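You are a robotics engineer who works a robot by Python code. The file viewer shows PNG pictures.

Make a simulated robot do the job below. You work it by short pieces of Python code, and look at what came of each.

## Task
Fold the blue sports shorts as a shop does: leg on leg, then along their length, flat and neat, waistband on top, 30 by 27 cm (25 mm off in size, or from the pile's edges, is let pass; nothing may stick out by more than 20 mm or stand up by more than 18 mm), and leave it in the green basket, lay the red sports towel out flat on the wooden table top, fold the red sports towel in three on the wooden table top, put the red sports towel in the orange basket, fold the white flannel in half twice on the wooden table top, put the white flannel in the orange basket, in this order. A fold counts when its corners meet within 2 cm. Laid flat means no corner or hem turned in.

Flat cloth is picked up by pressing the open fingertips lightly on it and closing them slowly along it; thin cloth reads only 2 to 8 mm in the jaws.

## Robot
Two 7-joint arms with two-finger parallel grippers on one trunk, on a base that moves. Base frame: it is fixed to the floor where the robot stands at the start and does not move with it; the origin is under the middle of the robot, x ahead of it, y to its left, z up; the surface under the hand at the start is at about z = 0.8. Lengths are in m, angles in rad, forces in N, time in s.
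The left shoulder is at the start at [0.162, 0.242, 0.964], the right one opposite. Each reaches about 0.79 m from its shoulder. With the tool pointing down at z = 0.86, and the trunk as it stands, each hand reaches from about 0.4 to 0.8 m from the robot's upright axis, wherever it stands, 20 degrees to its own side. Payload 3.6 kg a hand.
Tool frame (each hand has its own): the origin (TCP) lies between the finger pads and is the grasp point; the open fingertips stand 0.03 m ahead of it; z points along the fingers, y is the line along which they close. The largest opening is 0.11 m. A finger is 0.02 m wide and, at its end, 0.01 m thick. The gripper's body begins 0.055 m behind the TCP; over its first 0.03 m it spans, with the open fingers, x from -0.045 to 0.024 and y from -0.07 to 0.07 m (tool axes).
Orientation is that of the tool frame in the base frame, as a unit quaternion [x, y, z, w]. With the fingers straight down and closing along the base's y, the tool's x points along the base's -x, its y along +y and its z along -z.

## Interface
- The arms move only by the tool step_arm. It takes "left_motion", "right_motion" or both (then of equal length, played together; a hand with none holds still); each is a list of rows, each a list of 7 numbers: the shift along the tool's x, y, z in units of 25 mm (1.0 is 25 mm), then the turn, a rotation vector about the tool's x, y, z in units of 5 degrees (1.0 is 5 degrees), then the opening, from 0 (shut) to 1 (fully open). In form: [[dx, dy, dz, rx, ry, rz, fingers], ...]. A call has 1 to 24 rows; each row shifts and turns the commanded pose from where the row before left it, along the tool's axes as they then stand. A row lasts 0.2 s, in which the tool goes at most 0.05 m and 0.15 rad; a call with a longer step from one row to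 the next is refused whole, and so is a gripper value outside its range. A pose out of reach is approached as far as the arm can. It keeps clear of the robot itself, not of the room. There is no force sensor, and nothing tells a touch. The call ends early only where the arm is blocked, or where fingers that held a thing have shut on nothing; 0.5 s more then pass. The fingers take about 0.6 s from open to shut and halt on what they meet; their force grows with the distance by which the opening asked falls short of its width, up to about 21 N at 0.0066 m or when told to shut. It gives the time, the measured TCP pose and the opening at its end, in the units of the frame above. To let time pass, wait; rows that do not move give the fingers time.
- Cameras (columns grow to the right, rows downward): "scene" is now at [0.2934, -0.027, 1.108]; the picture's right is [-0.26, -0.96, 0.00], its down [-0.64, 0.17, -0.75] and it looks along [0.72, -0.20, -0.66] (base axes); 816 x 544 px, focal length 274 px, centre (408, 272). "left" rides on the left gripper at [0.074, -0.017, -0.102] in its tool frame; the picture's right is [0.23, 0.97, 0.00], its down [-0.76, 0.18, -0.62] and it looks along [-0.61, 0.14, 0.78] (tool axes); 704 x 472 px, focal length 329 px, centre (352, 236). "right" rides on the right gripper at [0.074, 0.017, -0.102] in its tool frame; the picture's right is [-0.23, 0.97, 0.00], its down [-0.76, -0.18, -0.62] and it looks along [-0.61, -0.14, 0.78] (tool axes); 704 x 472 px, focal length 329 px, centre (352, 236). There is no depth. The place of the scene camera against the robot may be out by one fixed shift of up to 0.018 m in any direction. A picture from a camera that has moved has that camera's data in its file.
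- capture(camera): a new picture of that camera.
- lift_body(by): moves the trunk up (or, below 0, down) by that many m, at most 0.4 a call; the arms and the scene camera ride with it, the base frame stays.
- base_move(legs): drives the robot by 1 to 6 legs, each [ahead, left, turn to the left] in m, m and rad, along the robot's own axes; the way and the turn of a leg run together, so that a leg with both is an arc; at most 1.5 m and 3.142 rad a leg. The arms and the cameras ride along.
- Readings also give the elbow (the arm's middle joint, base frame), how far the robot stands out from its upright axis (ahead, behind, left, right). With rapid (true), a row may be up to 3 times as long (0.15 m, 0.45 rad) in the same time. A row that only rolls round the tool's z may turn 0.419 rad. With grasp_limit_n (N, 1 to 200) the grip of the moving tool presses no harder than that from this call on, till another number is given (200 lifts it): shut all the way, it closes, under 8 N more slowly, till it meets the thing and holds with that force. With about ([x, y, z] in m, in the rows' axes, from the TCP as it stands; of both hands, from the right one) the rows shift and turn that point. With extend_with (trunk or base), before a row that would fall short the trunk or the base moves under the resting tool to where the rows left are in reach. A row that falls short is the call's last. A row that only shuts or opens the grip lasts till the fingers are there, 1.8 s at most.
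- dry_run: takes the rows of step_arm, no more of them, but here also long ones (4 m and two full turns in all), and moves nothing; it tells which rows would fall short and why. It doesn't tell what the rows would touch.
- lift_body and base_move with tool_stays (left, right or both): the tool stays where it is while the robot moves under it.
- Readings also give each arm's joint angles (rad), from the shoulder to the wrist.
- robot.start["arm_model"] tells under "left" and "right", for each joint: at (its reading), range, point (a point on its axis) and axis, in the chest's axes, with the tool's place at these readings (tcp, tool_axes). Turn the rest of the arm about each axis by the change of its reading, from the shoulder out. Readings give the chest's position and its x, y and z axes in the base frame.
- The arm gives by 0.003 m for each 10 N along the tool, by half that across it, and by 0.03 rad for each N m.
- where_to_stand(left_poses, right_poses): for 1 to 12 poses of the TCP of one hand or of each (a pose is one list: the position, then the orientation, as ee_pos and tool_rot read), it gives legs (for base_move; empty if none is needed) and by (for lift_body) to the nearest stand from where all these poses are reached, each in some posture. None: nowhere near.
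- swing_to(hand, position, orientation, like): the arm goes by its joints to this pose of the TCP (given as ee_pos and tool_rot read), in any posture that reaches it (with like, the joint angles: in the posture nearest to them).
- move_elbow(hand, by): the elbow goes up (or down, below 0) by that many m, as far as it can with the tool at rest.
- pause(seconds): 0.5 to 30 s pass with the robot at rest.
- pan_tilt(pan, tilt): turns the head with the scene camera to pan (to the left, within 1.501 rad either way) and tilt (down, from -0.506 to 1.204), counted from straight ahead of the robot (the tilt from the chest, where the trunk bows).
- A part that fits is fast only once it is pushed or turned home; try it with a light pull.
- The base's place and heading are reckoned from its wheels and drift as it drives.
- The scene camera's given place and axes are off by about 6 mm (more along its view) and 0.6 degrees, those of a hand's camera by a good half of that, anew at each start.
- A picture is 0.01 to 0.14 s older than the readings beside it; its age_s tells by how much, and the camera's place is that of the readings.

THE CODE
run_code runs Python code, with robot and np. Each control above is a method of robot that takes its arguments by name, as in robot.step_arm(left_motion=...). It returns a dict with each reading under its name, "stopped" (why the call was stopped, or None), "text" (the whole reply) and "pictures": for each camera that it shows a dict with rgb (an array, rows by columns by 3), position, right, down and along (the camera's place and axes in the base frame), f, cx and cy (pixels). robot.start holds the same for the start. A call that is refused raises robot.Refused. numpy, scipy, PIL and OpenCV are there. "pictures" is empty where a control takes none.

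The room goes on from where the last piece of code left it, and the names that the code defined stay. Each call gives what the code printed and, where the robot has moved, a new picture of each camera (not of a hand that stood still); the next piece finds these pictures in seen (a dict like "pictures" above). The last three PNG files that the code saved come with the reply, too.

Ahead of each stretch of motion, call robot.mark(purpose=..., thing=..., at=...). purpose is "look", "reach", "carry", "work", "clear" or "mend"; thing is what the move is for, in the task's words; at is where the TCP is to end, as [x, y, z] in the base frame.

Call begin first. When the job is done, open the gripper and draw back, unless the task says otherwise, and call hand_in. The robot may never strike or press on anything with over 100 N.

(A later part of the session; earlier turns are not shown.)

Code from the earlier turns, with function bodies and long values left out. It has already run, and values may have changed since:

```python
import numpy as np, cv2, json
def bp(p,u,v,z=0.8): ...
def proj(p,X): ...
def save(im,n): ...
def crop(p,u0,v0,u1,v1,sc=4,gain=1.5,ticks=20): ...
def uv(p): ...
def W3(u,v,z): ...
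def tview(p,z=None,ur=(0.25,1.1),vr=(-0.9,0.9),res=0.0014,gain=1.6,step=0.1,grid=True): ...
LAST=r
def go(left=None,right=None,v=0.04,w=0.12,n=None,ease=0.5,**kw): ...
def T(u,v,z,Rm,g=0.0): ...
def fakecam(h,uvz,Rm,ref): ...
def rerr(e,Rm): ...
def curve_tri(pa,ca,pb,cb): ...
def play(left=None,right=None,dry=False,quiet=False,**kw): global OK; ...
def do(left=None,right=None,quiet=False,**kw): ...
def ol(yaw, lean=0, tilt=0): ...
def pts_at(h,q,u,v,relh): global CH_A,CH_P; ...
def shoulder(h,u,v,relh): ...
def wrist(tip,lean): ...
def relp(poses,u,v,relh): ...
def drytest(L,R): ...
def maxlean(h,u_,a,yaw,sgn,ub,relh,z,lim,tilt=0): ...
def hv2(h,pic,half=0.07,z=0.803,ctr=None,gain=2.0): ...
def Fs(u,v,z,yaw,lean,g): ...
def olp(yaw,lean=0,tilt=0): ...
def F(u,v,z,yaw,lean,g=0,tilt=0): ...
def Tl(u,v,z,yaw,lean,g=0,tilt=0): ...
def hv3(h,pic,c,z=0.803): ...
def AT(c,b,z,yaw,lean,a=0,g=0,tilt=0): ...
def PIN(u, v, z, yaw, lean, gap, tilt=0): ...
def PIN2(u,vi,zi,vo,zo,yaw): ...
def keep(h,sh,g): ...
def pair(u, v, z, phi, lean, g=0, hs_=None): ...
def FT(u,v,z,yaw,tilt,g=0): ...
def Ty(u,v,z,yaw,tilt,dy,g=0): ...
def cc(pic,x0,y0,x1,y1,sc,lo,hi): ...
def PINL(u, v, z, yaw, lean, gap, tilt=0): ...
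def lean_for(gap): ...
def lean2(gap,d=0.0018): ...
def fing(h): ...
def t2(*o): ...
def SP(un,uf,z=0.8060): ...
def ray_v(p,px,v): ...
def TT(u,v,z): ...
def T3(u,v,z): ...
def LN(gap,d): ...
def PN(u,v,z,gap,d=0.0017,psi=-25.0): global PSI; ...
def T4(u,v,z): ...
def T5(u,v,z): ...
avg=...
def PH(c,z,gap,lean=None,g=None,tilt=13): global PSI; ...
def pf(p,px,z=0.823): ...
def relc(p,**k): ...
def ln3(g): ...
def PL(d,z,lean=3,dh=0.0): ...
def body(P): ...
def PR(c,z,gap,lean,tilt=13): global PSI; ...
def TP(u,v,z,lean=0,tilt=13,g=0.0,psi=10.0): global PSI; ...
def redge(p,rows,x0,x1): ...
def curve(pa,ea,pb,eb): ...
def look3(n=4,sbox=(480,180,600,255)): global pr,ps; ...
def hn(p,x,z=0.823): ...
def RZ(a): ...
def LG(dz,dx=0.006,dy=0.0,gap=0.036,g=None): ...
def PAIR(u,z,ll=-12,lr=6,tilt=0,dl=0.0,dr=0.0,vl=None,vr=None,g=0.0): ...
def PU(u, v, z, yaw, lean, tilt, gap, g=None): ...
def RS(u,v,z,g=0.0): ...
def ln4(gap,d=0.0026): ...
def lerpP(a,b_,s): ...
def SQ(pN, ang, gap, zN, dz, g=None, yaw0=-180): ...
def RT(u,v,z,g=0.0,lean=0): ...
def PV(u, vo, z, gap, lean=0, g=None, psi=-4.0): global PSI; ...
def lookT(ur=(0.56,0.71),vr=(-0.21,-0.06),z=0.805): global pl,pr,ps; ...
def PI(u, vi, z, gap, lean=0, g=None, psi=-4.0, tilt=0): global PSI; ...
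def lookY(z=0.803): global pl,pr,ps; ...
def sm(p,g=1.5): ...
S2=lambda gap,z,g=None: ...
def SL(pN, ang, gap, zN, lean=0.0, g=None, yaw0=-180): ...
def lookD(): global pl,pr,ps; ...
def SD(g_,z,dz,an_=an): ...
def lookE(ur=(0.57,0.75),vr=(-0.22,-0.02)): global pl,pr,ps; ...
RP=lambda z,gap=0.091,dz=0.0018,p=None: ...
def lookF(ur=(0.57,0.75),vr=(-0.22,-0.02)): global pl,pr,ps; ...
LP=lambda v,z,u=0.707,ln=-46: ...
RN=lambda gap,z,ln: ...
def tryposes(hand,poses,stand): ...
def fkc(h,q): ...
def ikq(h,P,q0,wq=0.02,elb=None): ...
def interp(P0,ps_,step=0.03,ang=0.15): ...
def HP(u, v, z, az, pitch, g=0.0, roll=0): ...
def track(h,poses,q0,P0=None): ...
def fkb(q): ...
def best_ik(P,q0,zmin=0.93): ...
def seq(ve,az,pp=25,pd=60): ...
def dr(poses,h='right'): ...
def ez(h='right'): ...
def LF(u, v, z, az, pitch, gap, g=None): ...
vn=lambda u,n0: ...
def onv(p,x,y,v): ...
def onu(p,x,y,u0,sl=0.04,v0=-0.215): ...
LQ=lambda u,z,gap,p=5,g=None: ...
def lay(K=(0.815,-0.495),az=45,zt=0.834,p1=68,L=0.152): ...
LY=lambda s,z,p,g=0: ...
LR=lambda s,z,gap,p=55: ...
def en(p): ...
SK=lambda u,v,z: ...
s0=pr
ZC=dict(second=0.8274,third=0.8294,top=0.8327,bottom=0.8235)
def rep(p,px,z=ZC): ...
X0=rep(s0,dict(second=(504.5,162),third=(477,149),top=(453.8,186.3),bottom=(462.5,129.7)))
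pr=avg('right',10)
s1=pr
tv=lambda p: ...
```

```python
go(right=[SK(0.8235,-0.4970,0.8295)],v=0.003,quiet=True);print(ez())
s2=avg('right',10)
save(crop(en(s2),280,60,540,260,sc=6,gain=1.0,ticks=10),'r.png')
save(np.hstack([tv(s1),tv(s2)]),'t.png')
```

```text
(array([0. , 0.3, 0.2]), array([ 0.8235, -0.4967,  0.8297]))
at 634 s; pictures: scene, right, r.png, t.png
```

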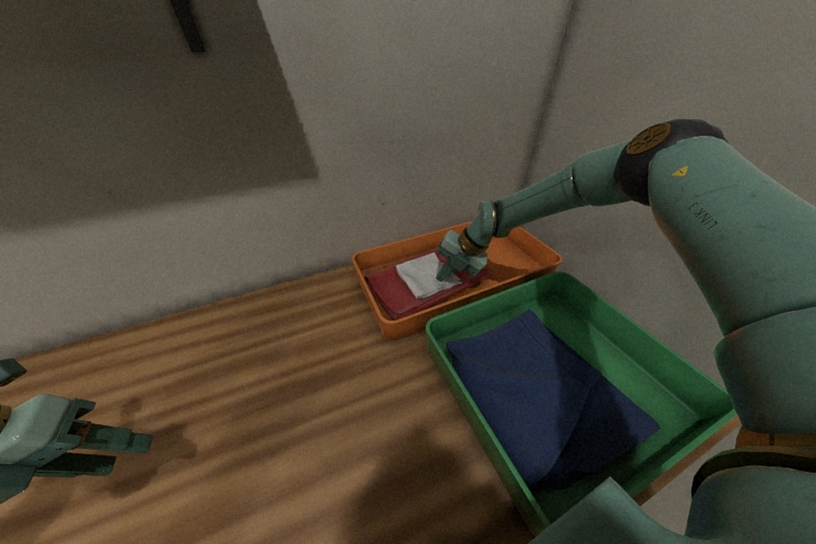

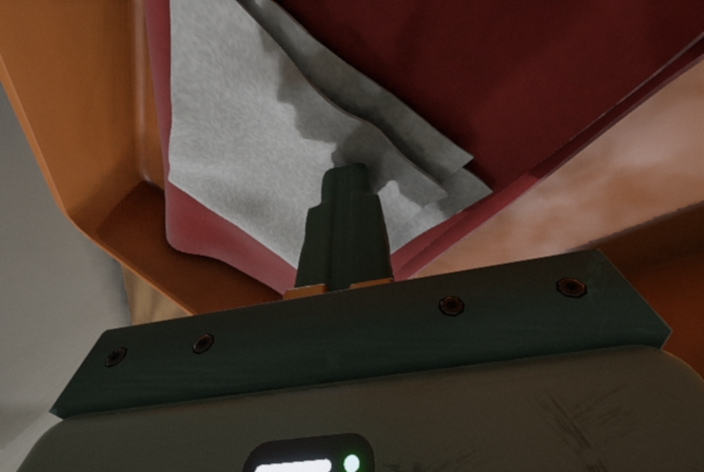

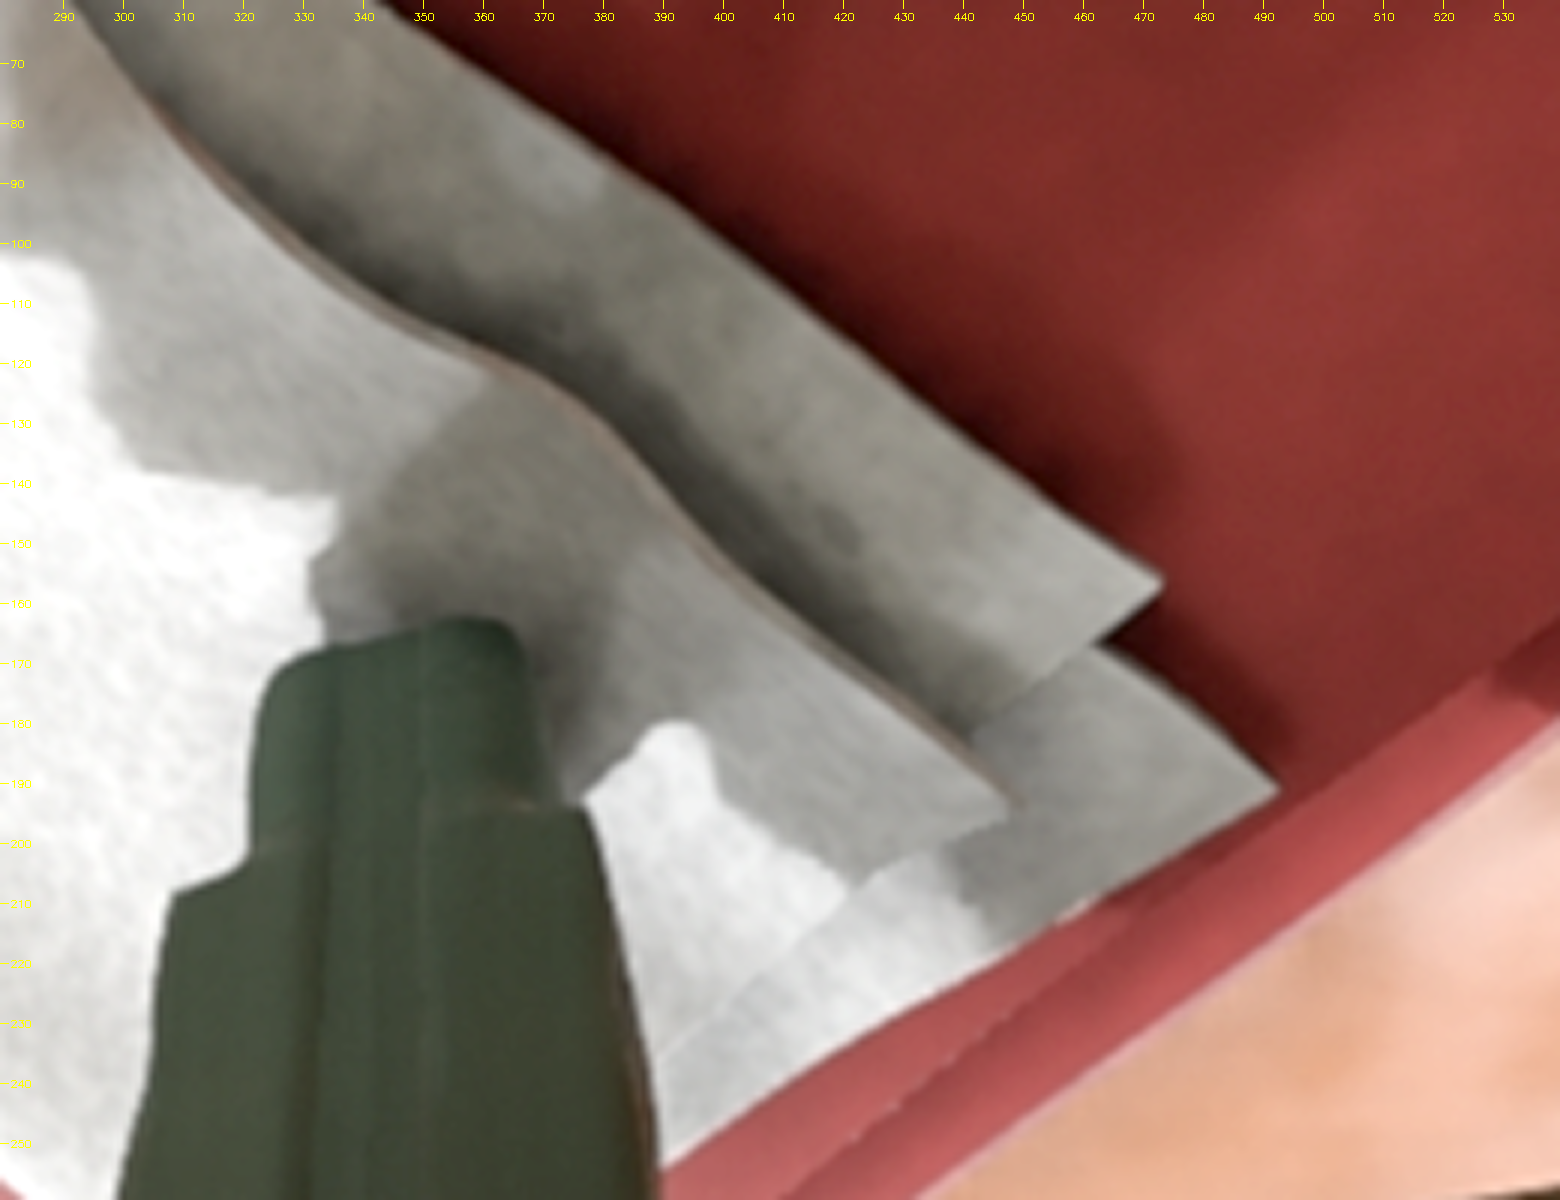

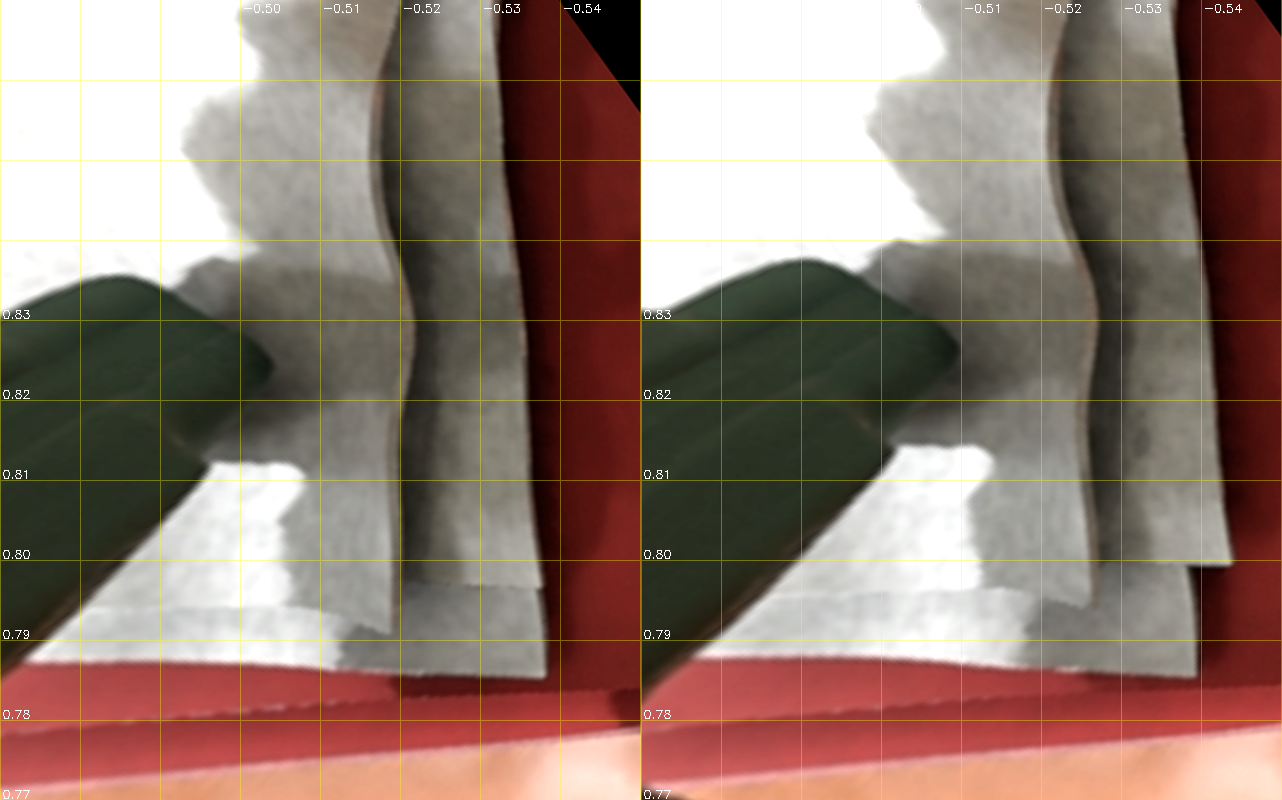

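```python
robot.mark(purpose='clear',thing='white flannel',at=SK(0.8235,-0.497,0.85)[0].tolist())
go(right=[SK(0.8235,-0.4970,0.836),SK(0.8235,-0.4970,0.850)],v=0.005,quiet=True);print(ez())
s3=avg('right',16); ps=avg('scene',16)
save(crop(en(s3),260,30,540,240,sc=5.5,gain=1.0,ticks=10),'r.png')
save(np.hstack([tv(s0),tv(s3)]),'t.png')
save(crop(ps,360,225,490,325,sc=10,gain=1.4,ticks=10),'s.png')
```

```text
(array([ 0.3, -0.1, -0.1]), array([ 0.8238, -0.4971,  0.8499]))
at 636 s; pictures: scene, right, r.png, t.png, s.png
```

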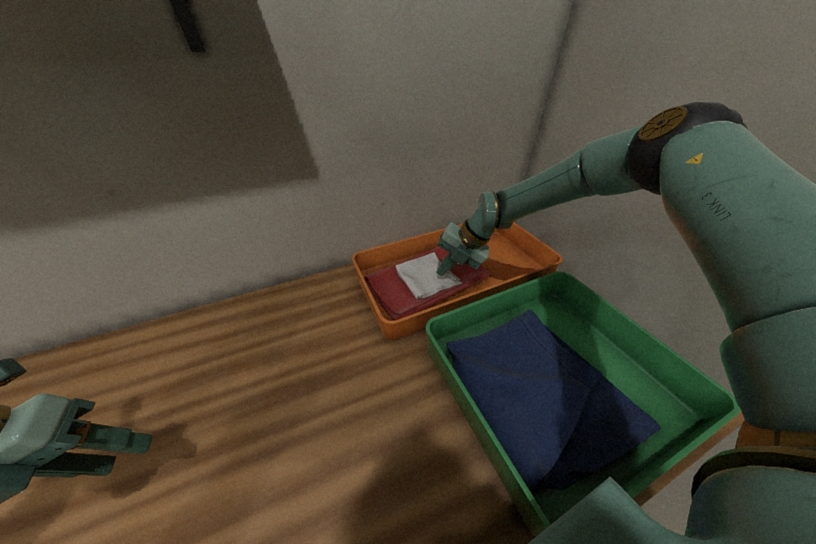

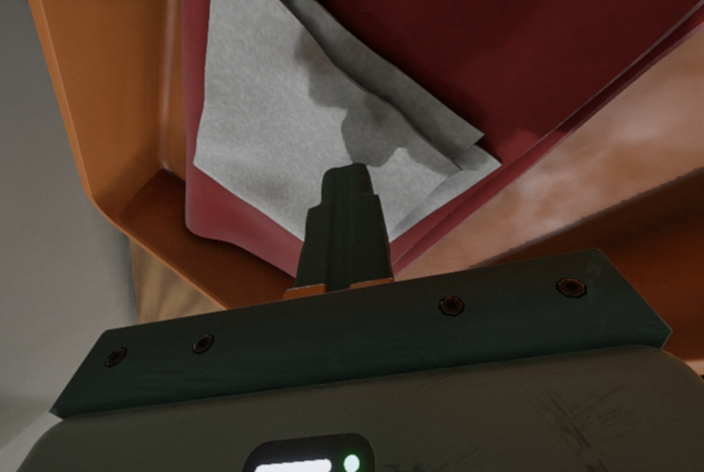

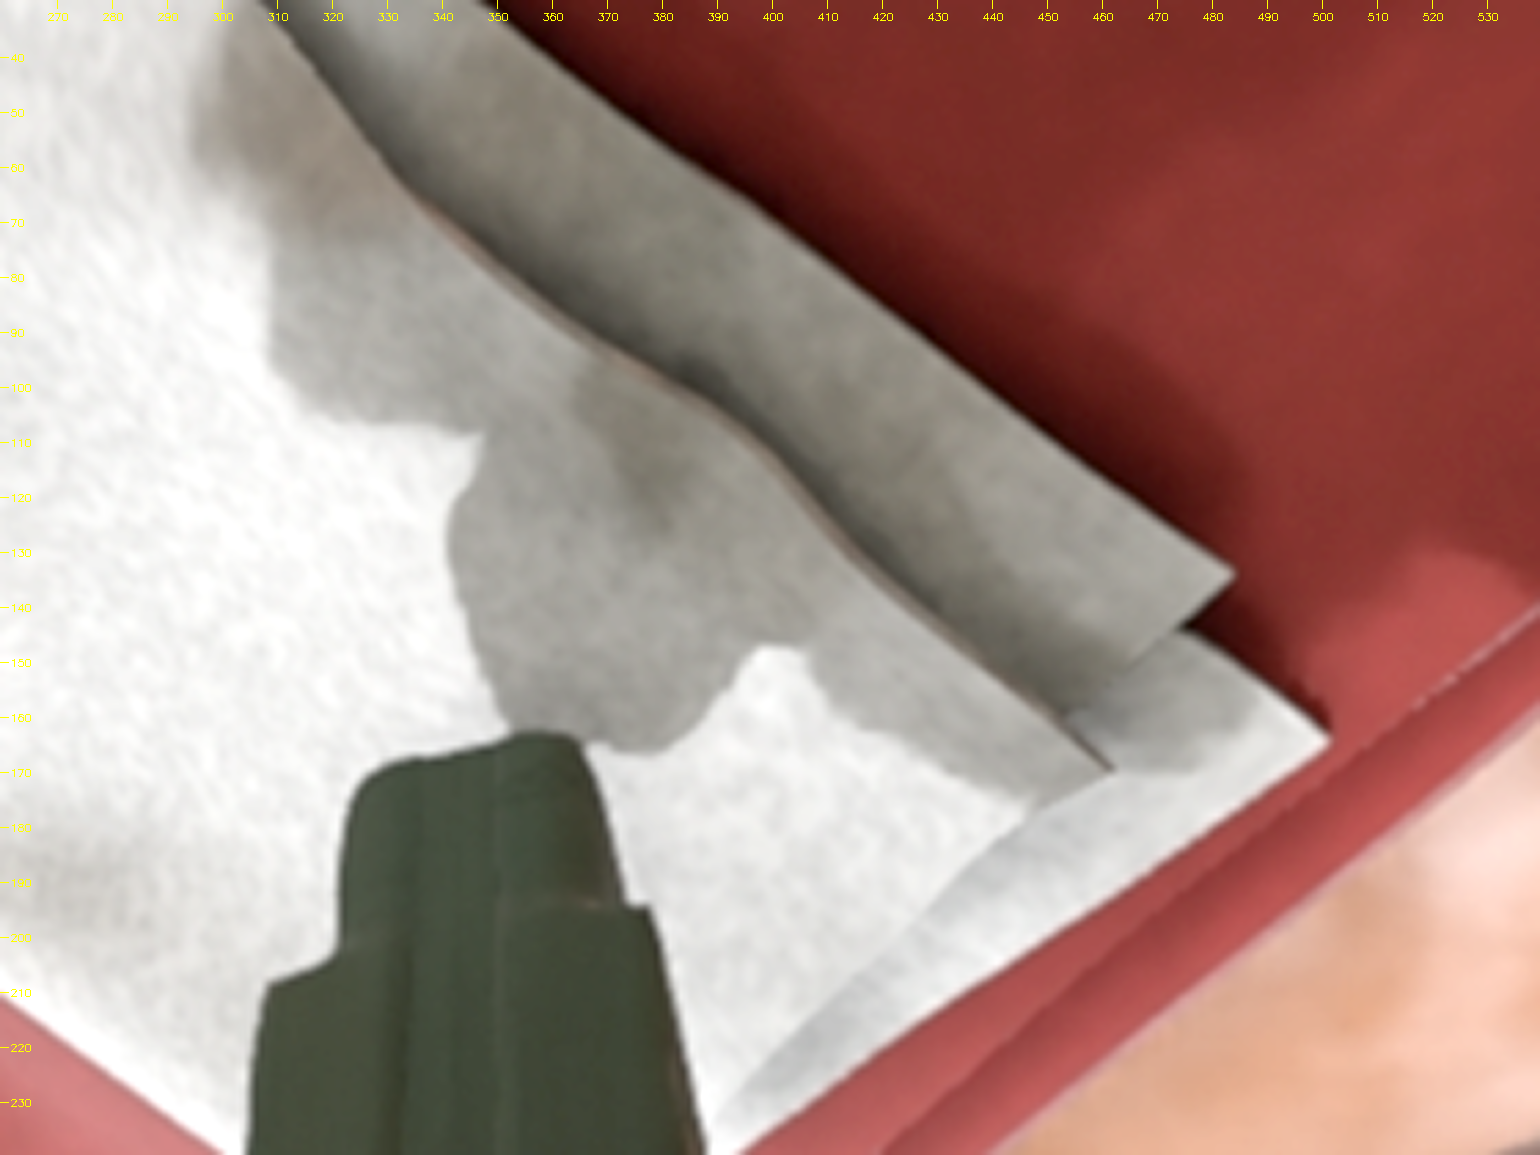

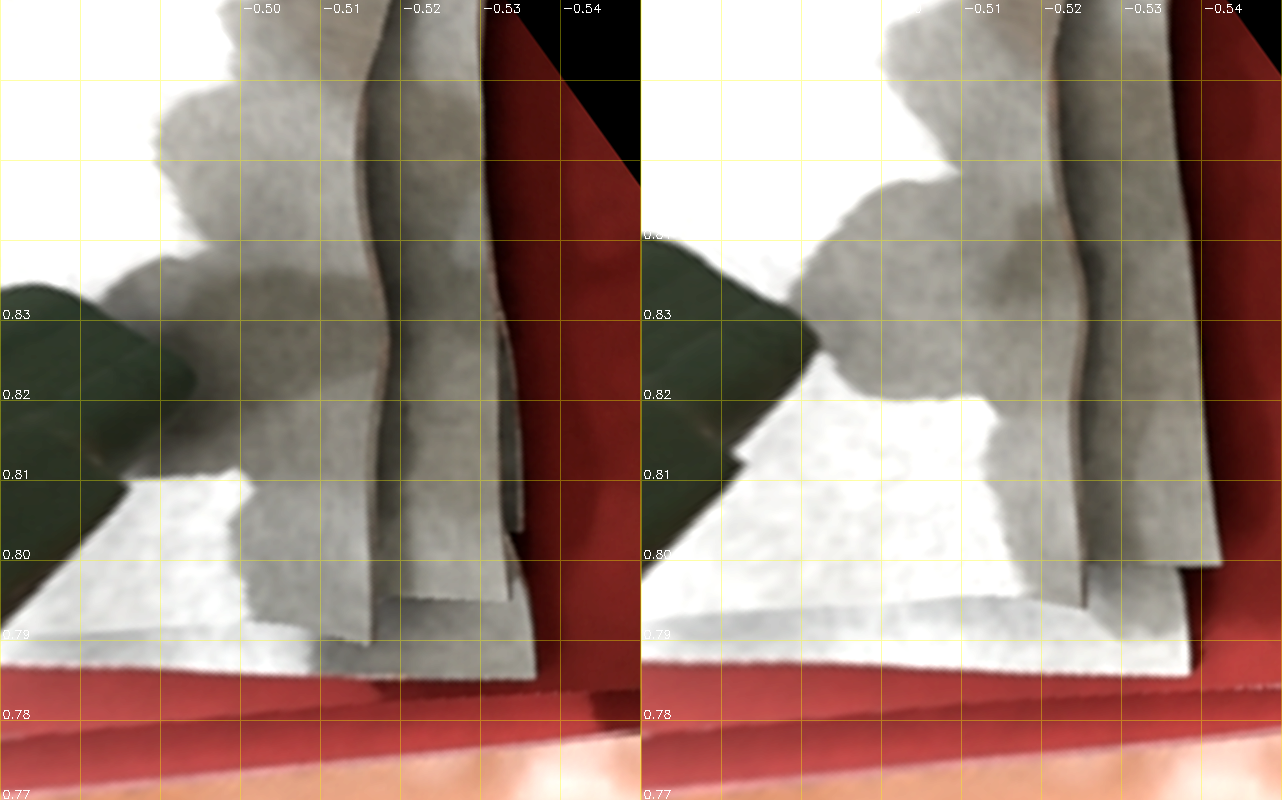

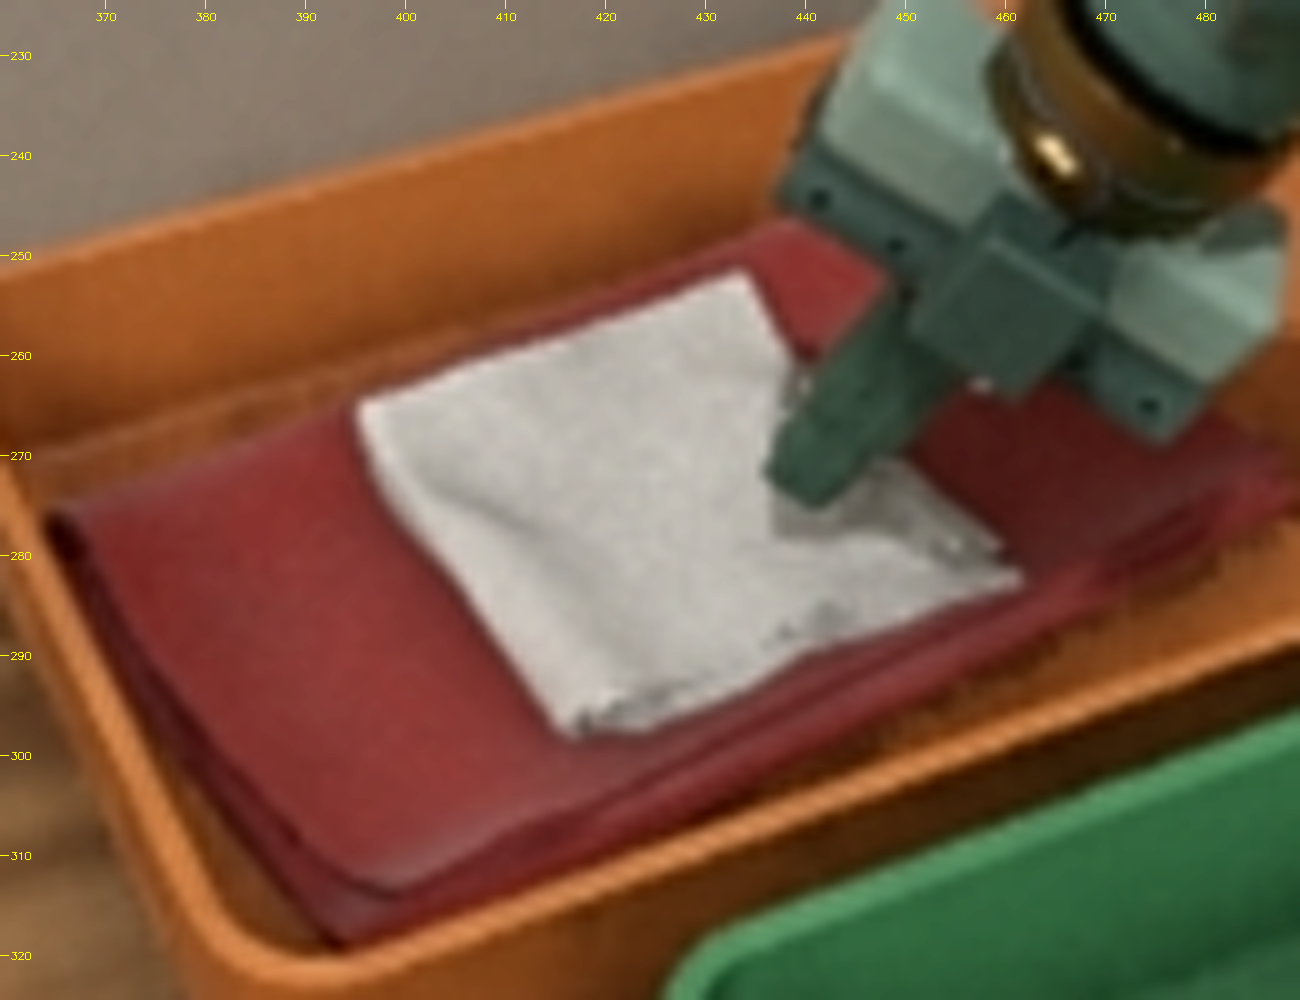

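```python
rep(s3,dict(second=(501.7,164.3),third=(484.3,134),top=(462,169.3)) | dict(bottom=tuple(proj(s3,W3(*X0['bottom'])))))
Pu=HP(0.845,-0.515,0.97,50,60,0.9)
robot.mark(purpose='clear',thing='white flannel',at=Pu[0].tolist())
do(right=[Pu],v=0.035,w=0.12)
pr=avg('right',16); ps=avg('scene',24)
save(crop(en(pr),230,0,560,220,sc=4.5,gain=1.0,ticks=10),'r.png')
save(tview(pr,0.828,(0.76,0.95),(-0.58,-0.37),res=0.0002,step=0.01,gain=1.5),'t.png')
save(crop(ps,350,205,570,340,sc=7,gain=1.4,ticks=10),'s.png')
```

```text
{'second': [0.7854, -0.5379, 0.8274], 'third': [0.7996, -0.5428, 0.8294], 'top': [0.7952, -0.5278, 0.8327], 'bottom': [0.8031, -0.5326, 0.8235]}
top bottom [-7.8  4.7  9.2] 13.0
second bottom [-17.7  -5.3   3.9] 18.9
top second [ 9.9 10.   5.3] 15.0
top third [-4.4 15.   3.3] 15.9
second third [-14.3   4.9  -2. ] 15.2
left uv [0.6397 0.1006 0.9425] err mm [-0.  -0.2 -0.1] rot err [ 0.1 -0.  -0.1] gap 0.0458 q [1.3, 1.18, -1.23, 2.04, -1.94, 1.56, 0.25] elbow [0.42 0.37 1.12]
right uv [ 0.835  -0.5263  0.9969] err mm [-0.3  0.2  0.9] rot err [0.  0.  0.1] gap 0.0992 q [-0.88, 2.42, 0.46, 1.19, -0.59, 0.95, 0.2] elbow [ 0.51 -0.59  1.27]
t 636.8 base uv [ 0.2086 -0.1506] rel heading -0.43 chest z 1.1729 stopped None
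at 637 s; pictures: scene, right, r.png, t.png, s.png
```

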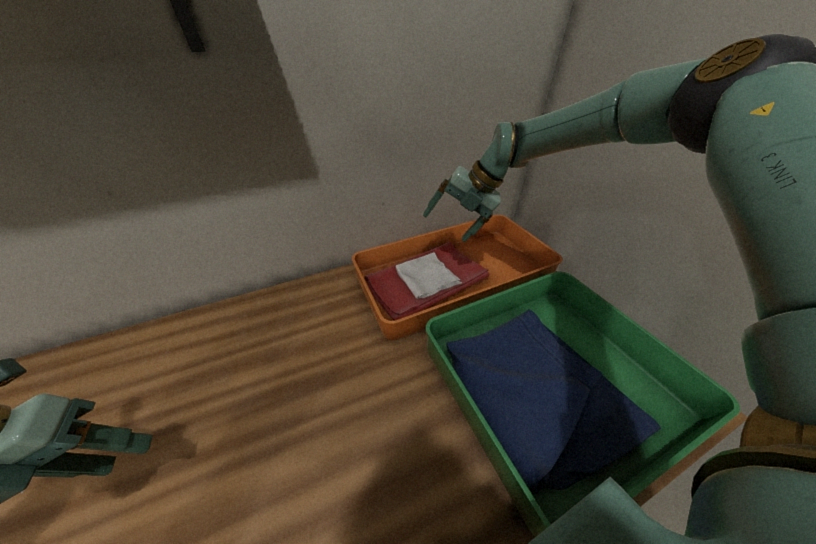

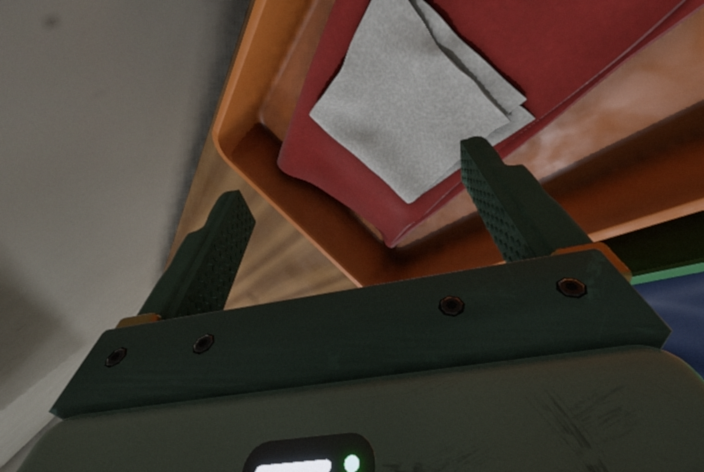

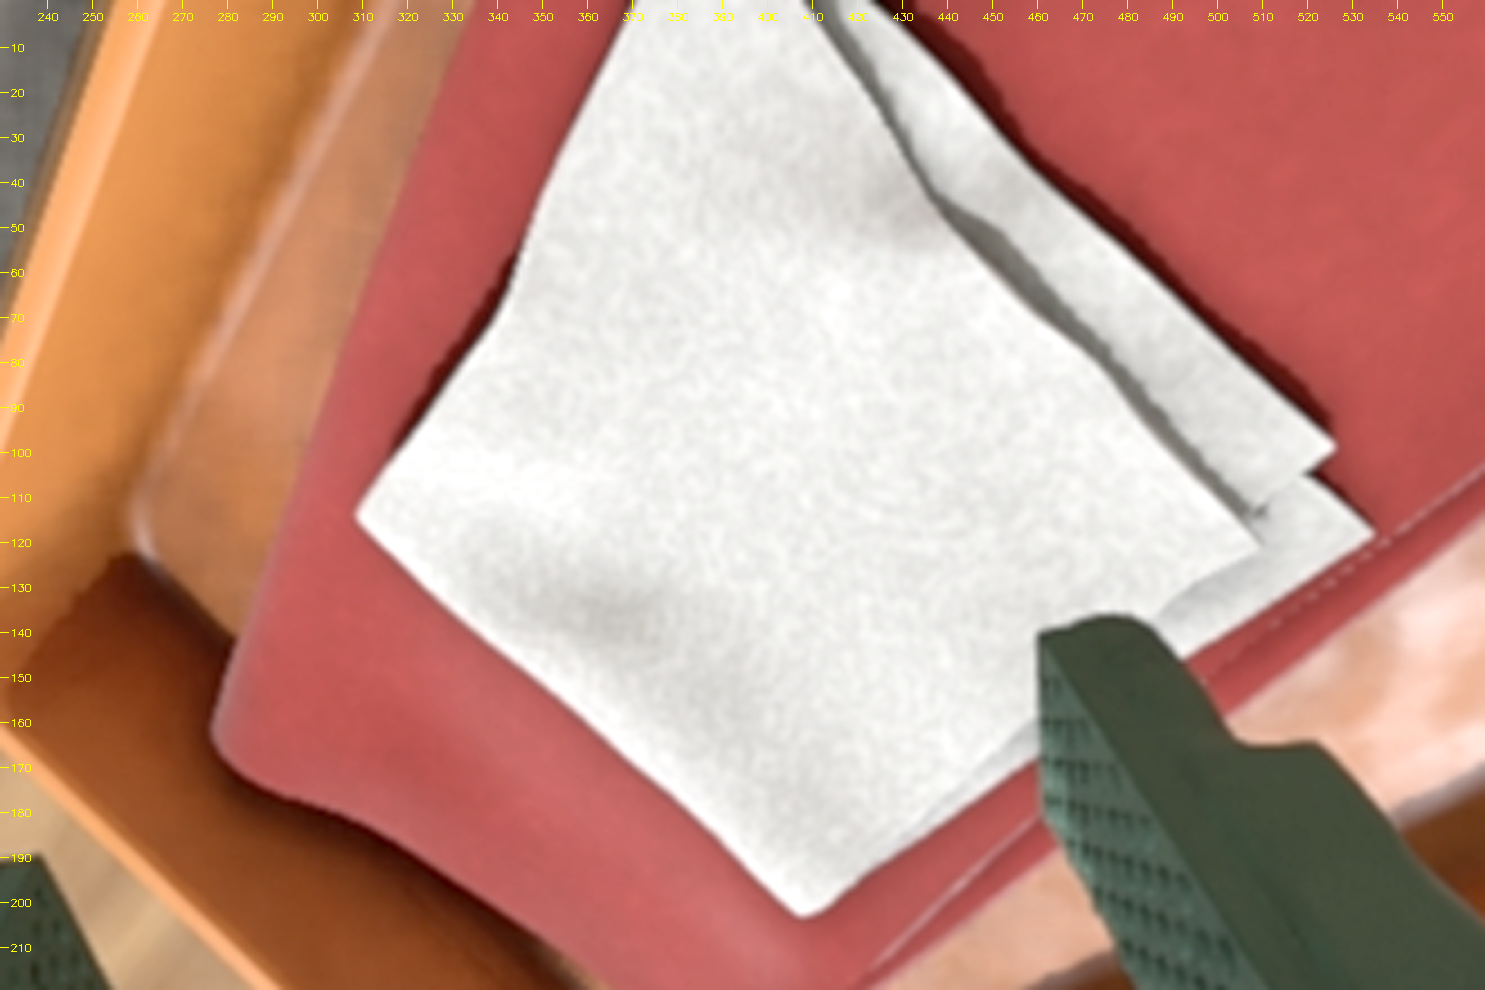

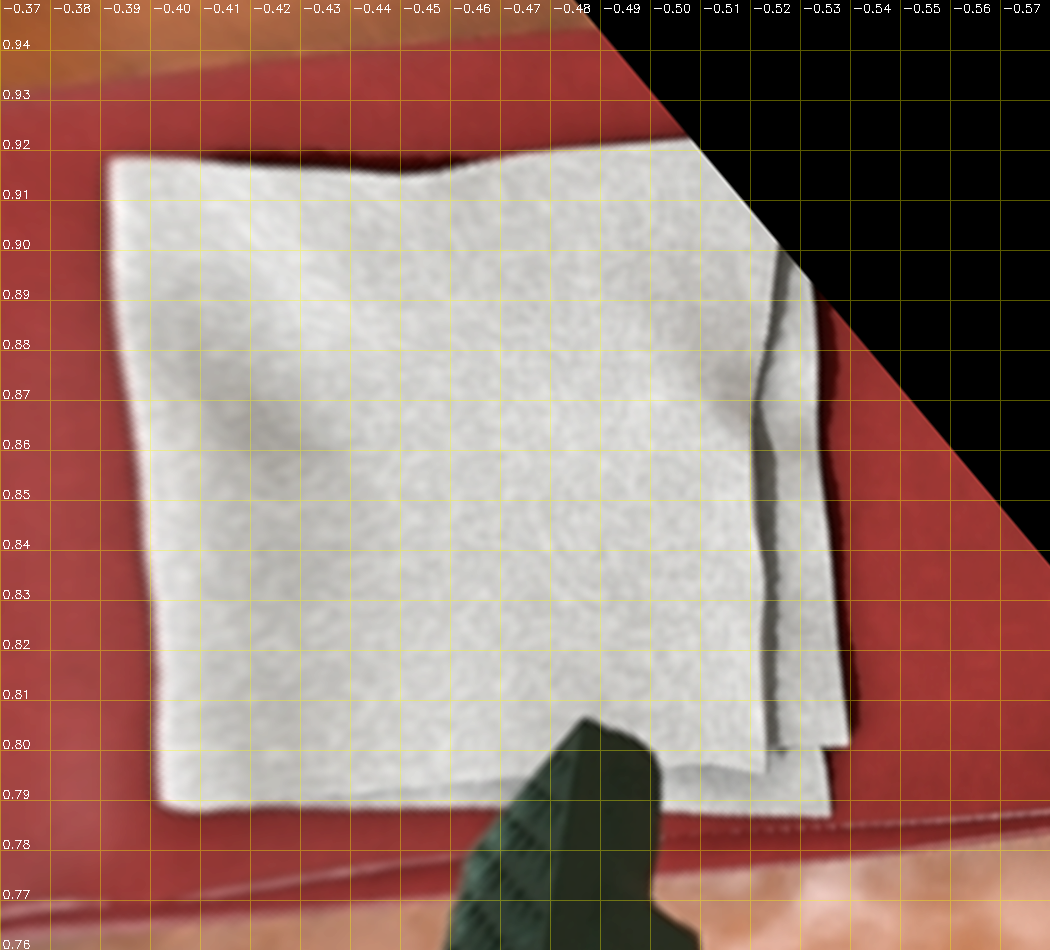

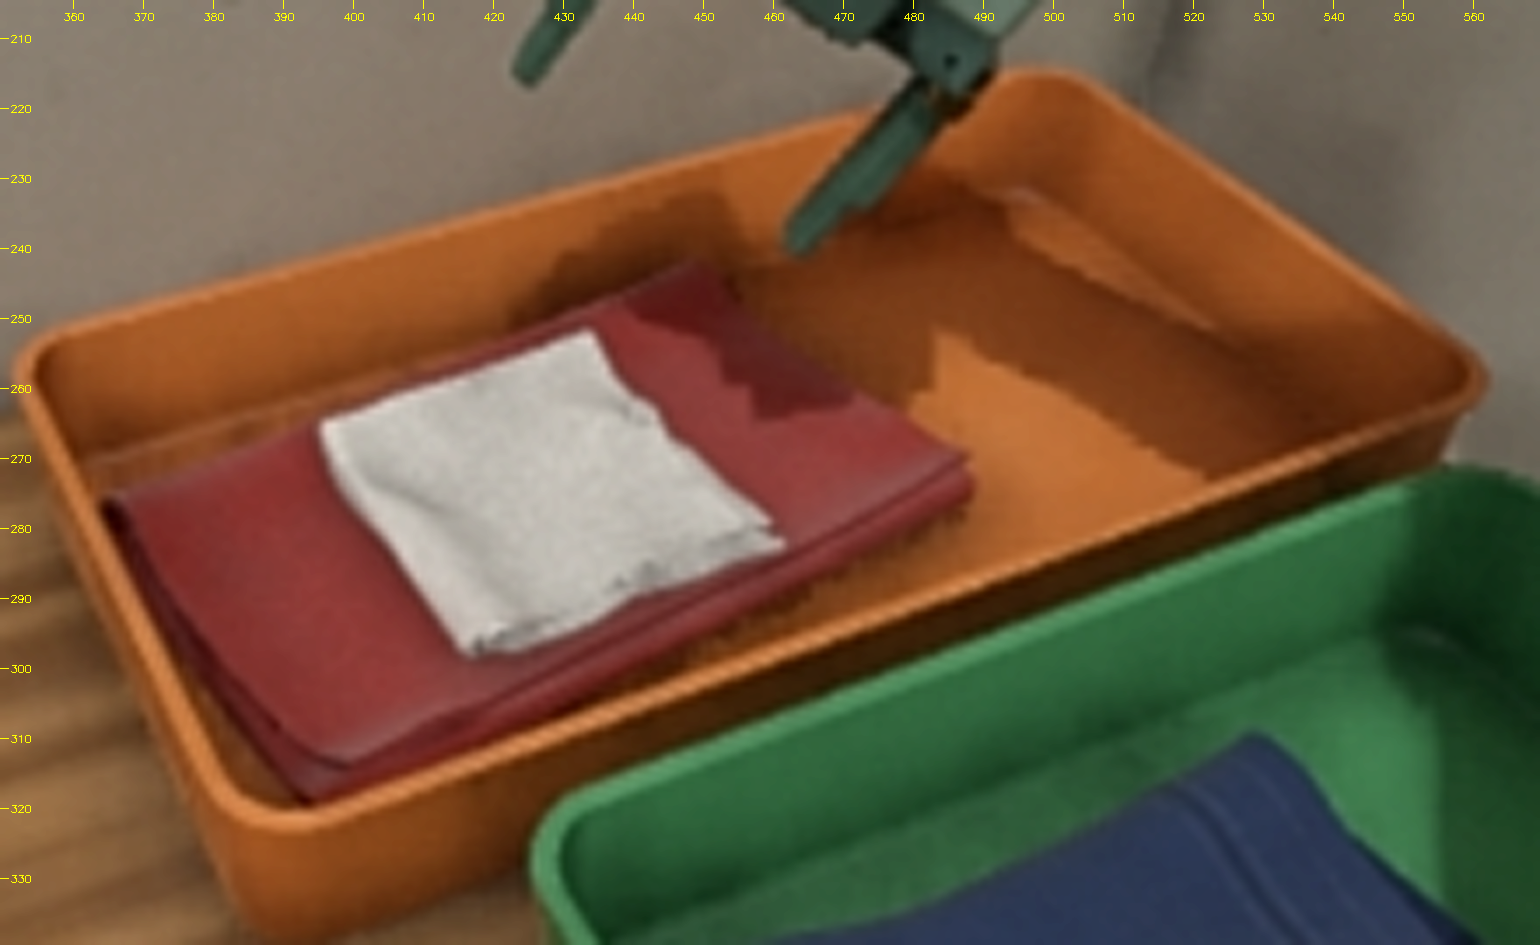

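```python
Pe=HP(0.72,-0.60,1.04,46,60,1.0)
robot.mark(purpose='clear',thing='white flannel',at=Pe[0].tolist())
do(right=[Pe],v=0.04,w=0.12)
ps=avg('scene',24); pr=avg('right',8)
save(tview(ps,0.82,(0.30,1.02),(-0.82,-0.25),res=0.0006,step=0.05,gain=1.9),'t.png')
save(crop(ps,340,190,760,544,sc=3.5,gain=1.8,ticks=20),'s.png')
```

```text
left uv [0.6396 0.1009 0.9426] err mm [-0.1  0.1  0. ] rot err [ 0.1 -0.  -0.1] gap 0.0458 q [1.3, 1.18, -1.23, 2.04, -1.94, 1.56, 0.25] elbow [0.42 0.37 1.12]
right uv [ 0.7099 -0.6109  1.0654] err mm [ 0.3 -0.1 -0.6] rot err [0.2 0.1 0. ] gap 0.1082 q [-0.19, 2.12, 0.03, 1.59, -0.85, 1.05, 0.28] elbow [ 0.37 -0.66  1.31]
t 638.3 base uv [ 0.2086 -0.1505] rel heading -0.43 chest z 1.1724 stopped None
at 638 s; pictures: scene, right, t.png, s.png
```

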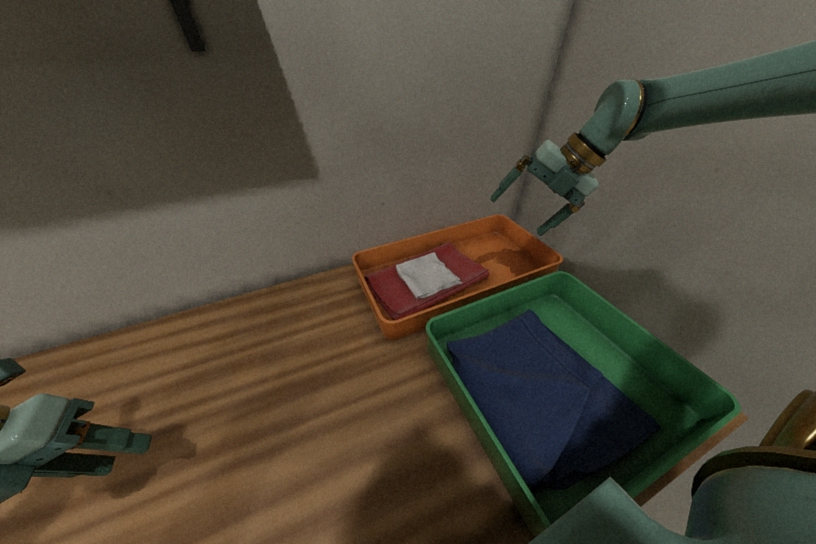

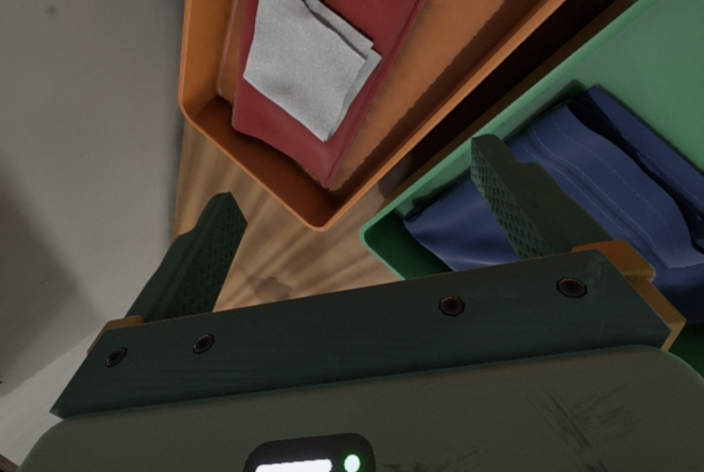

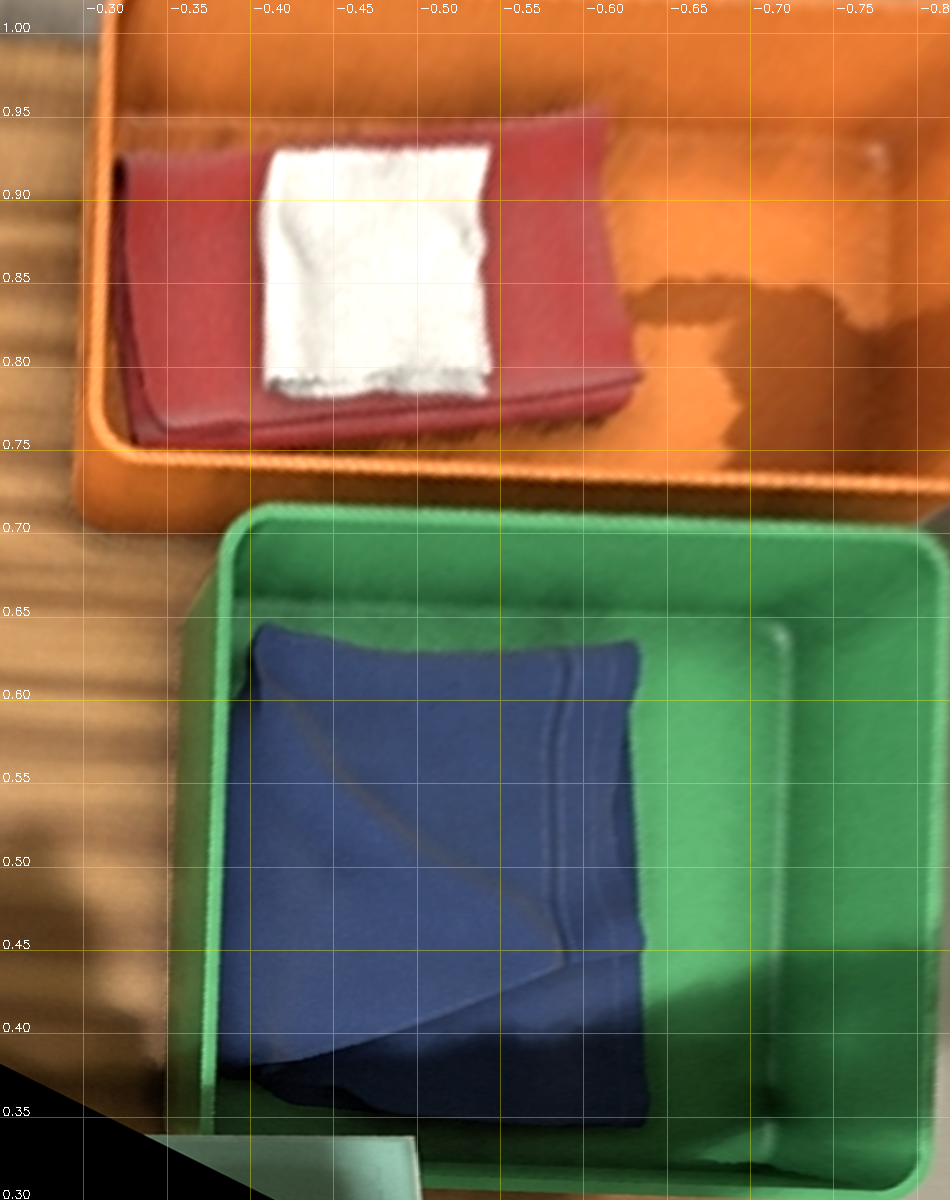

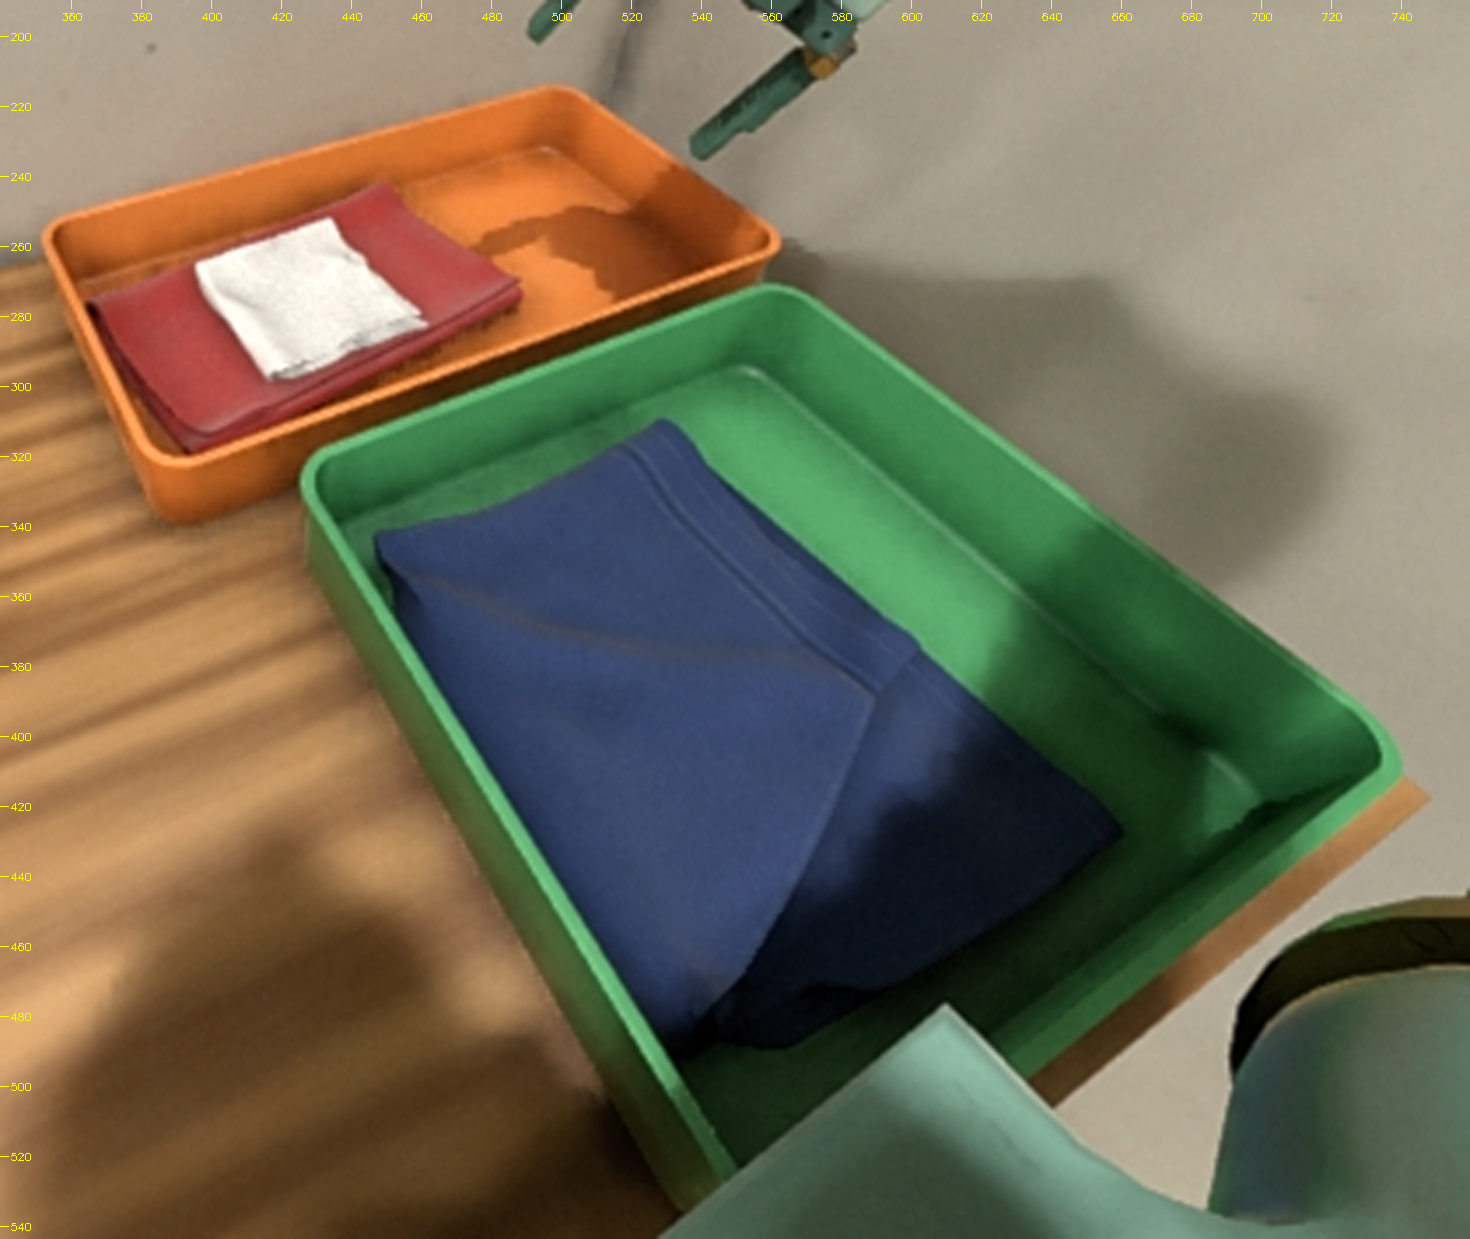

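```python
pr=avg('right',24)
b=lambda p,g: dict(p,rgb=(np.clip(p['rgb']/g,0,1)**0.7*255).astype(np.uint8))
save(crop(b(pr,120.0),390,60,704,340,sc=4.5,gain=1.0,ticks=10),'r.png')
save(crop(b(ps,110.0),490,295,670,440,sc=8,gain=1.0,ticks=10),'s.png')
print(uv(pr['position']).round(3),uv(ps['position']).round(3))
```

```text
[ 0.718 -0.706  1.141] [ 0.378 -0.189  1.323]
at 638 s; pictures: r.png, s.png
```

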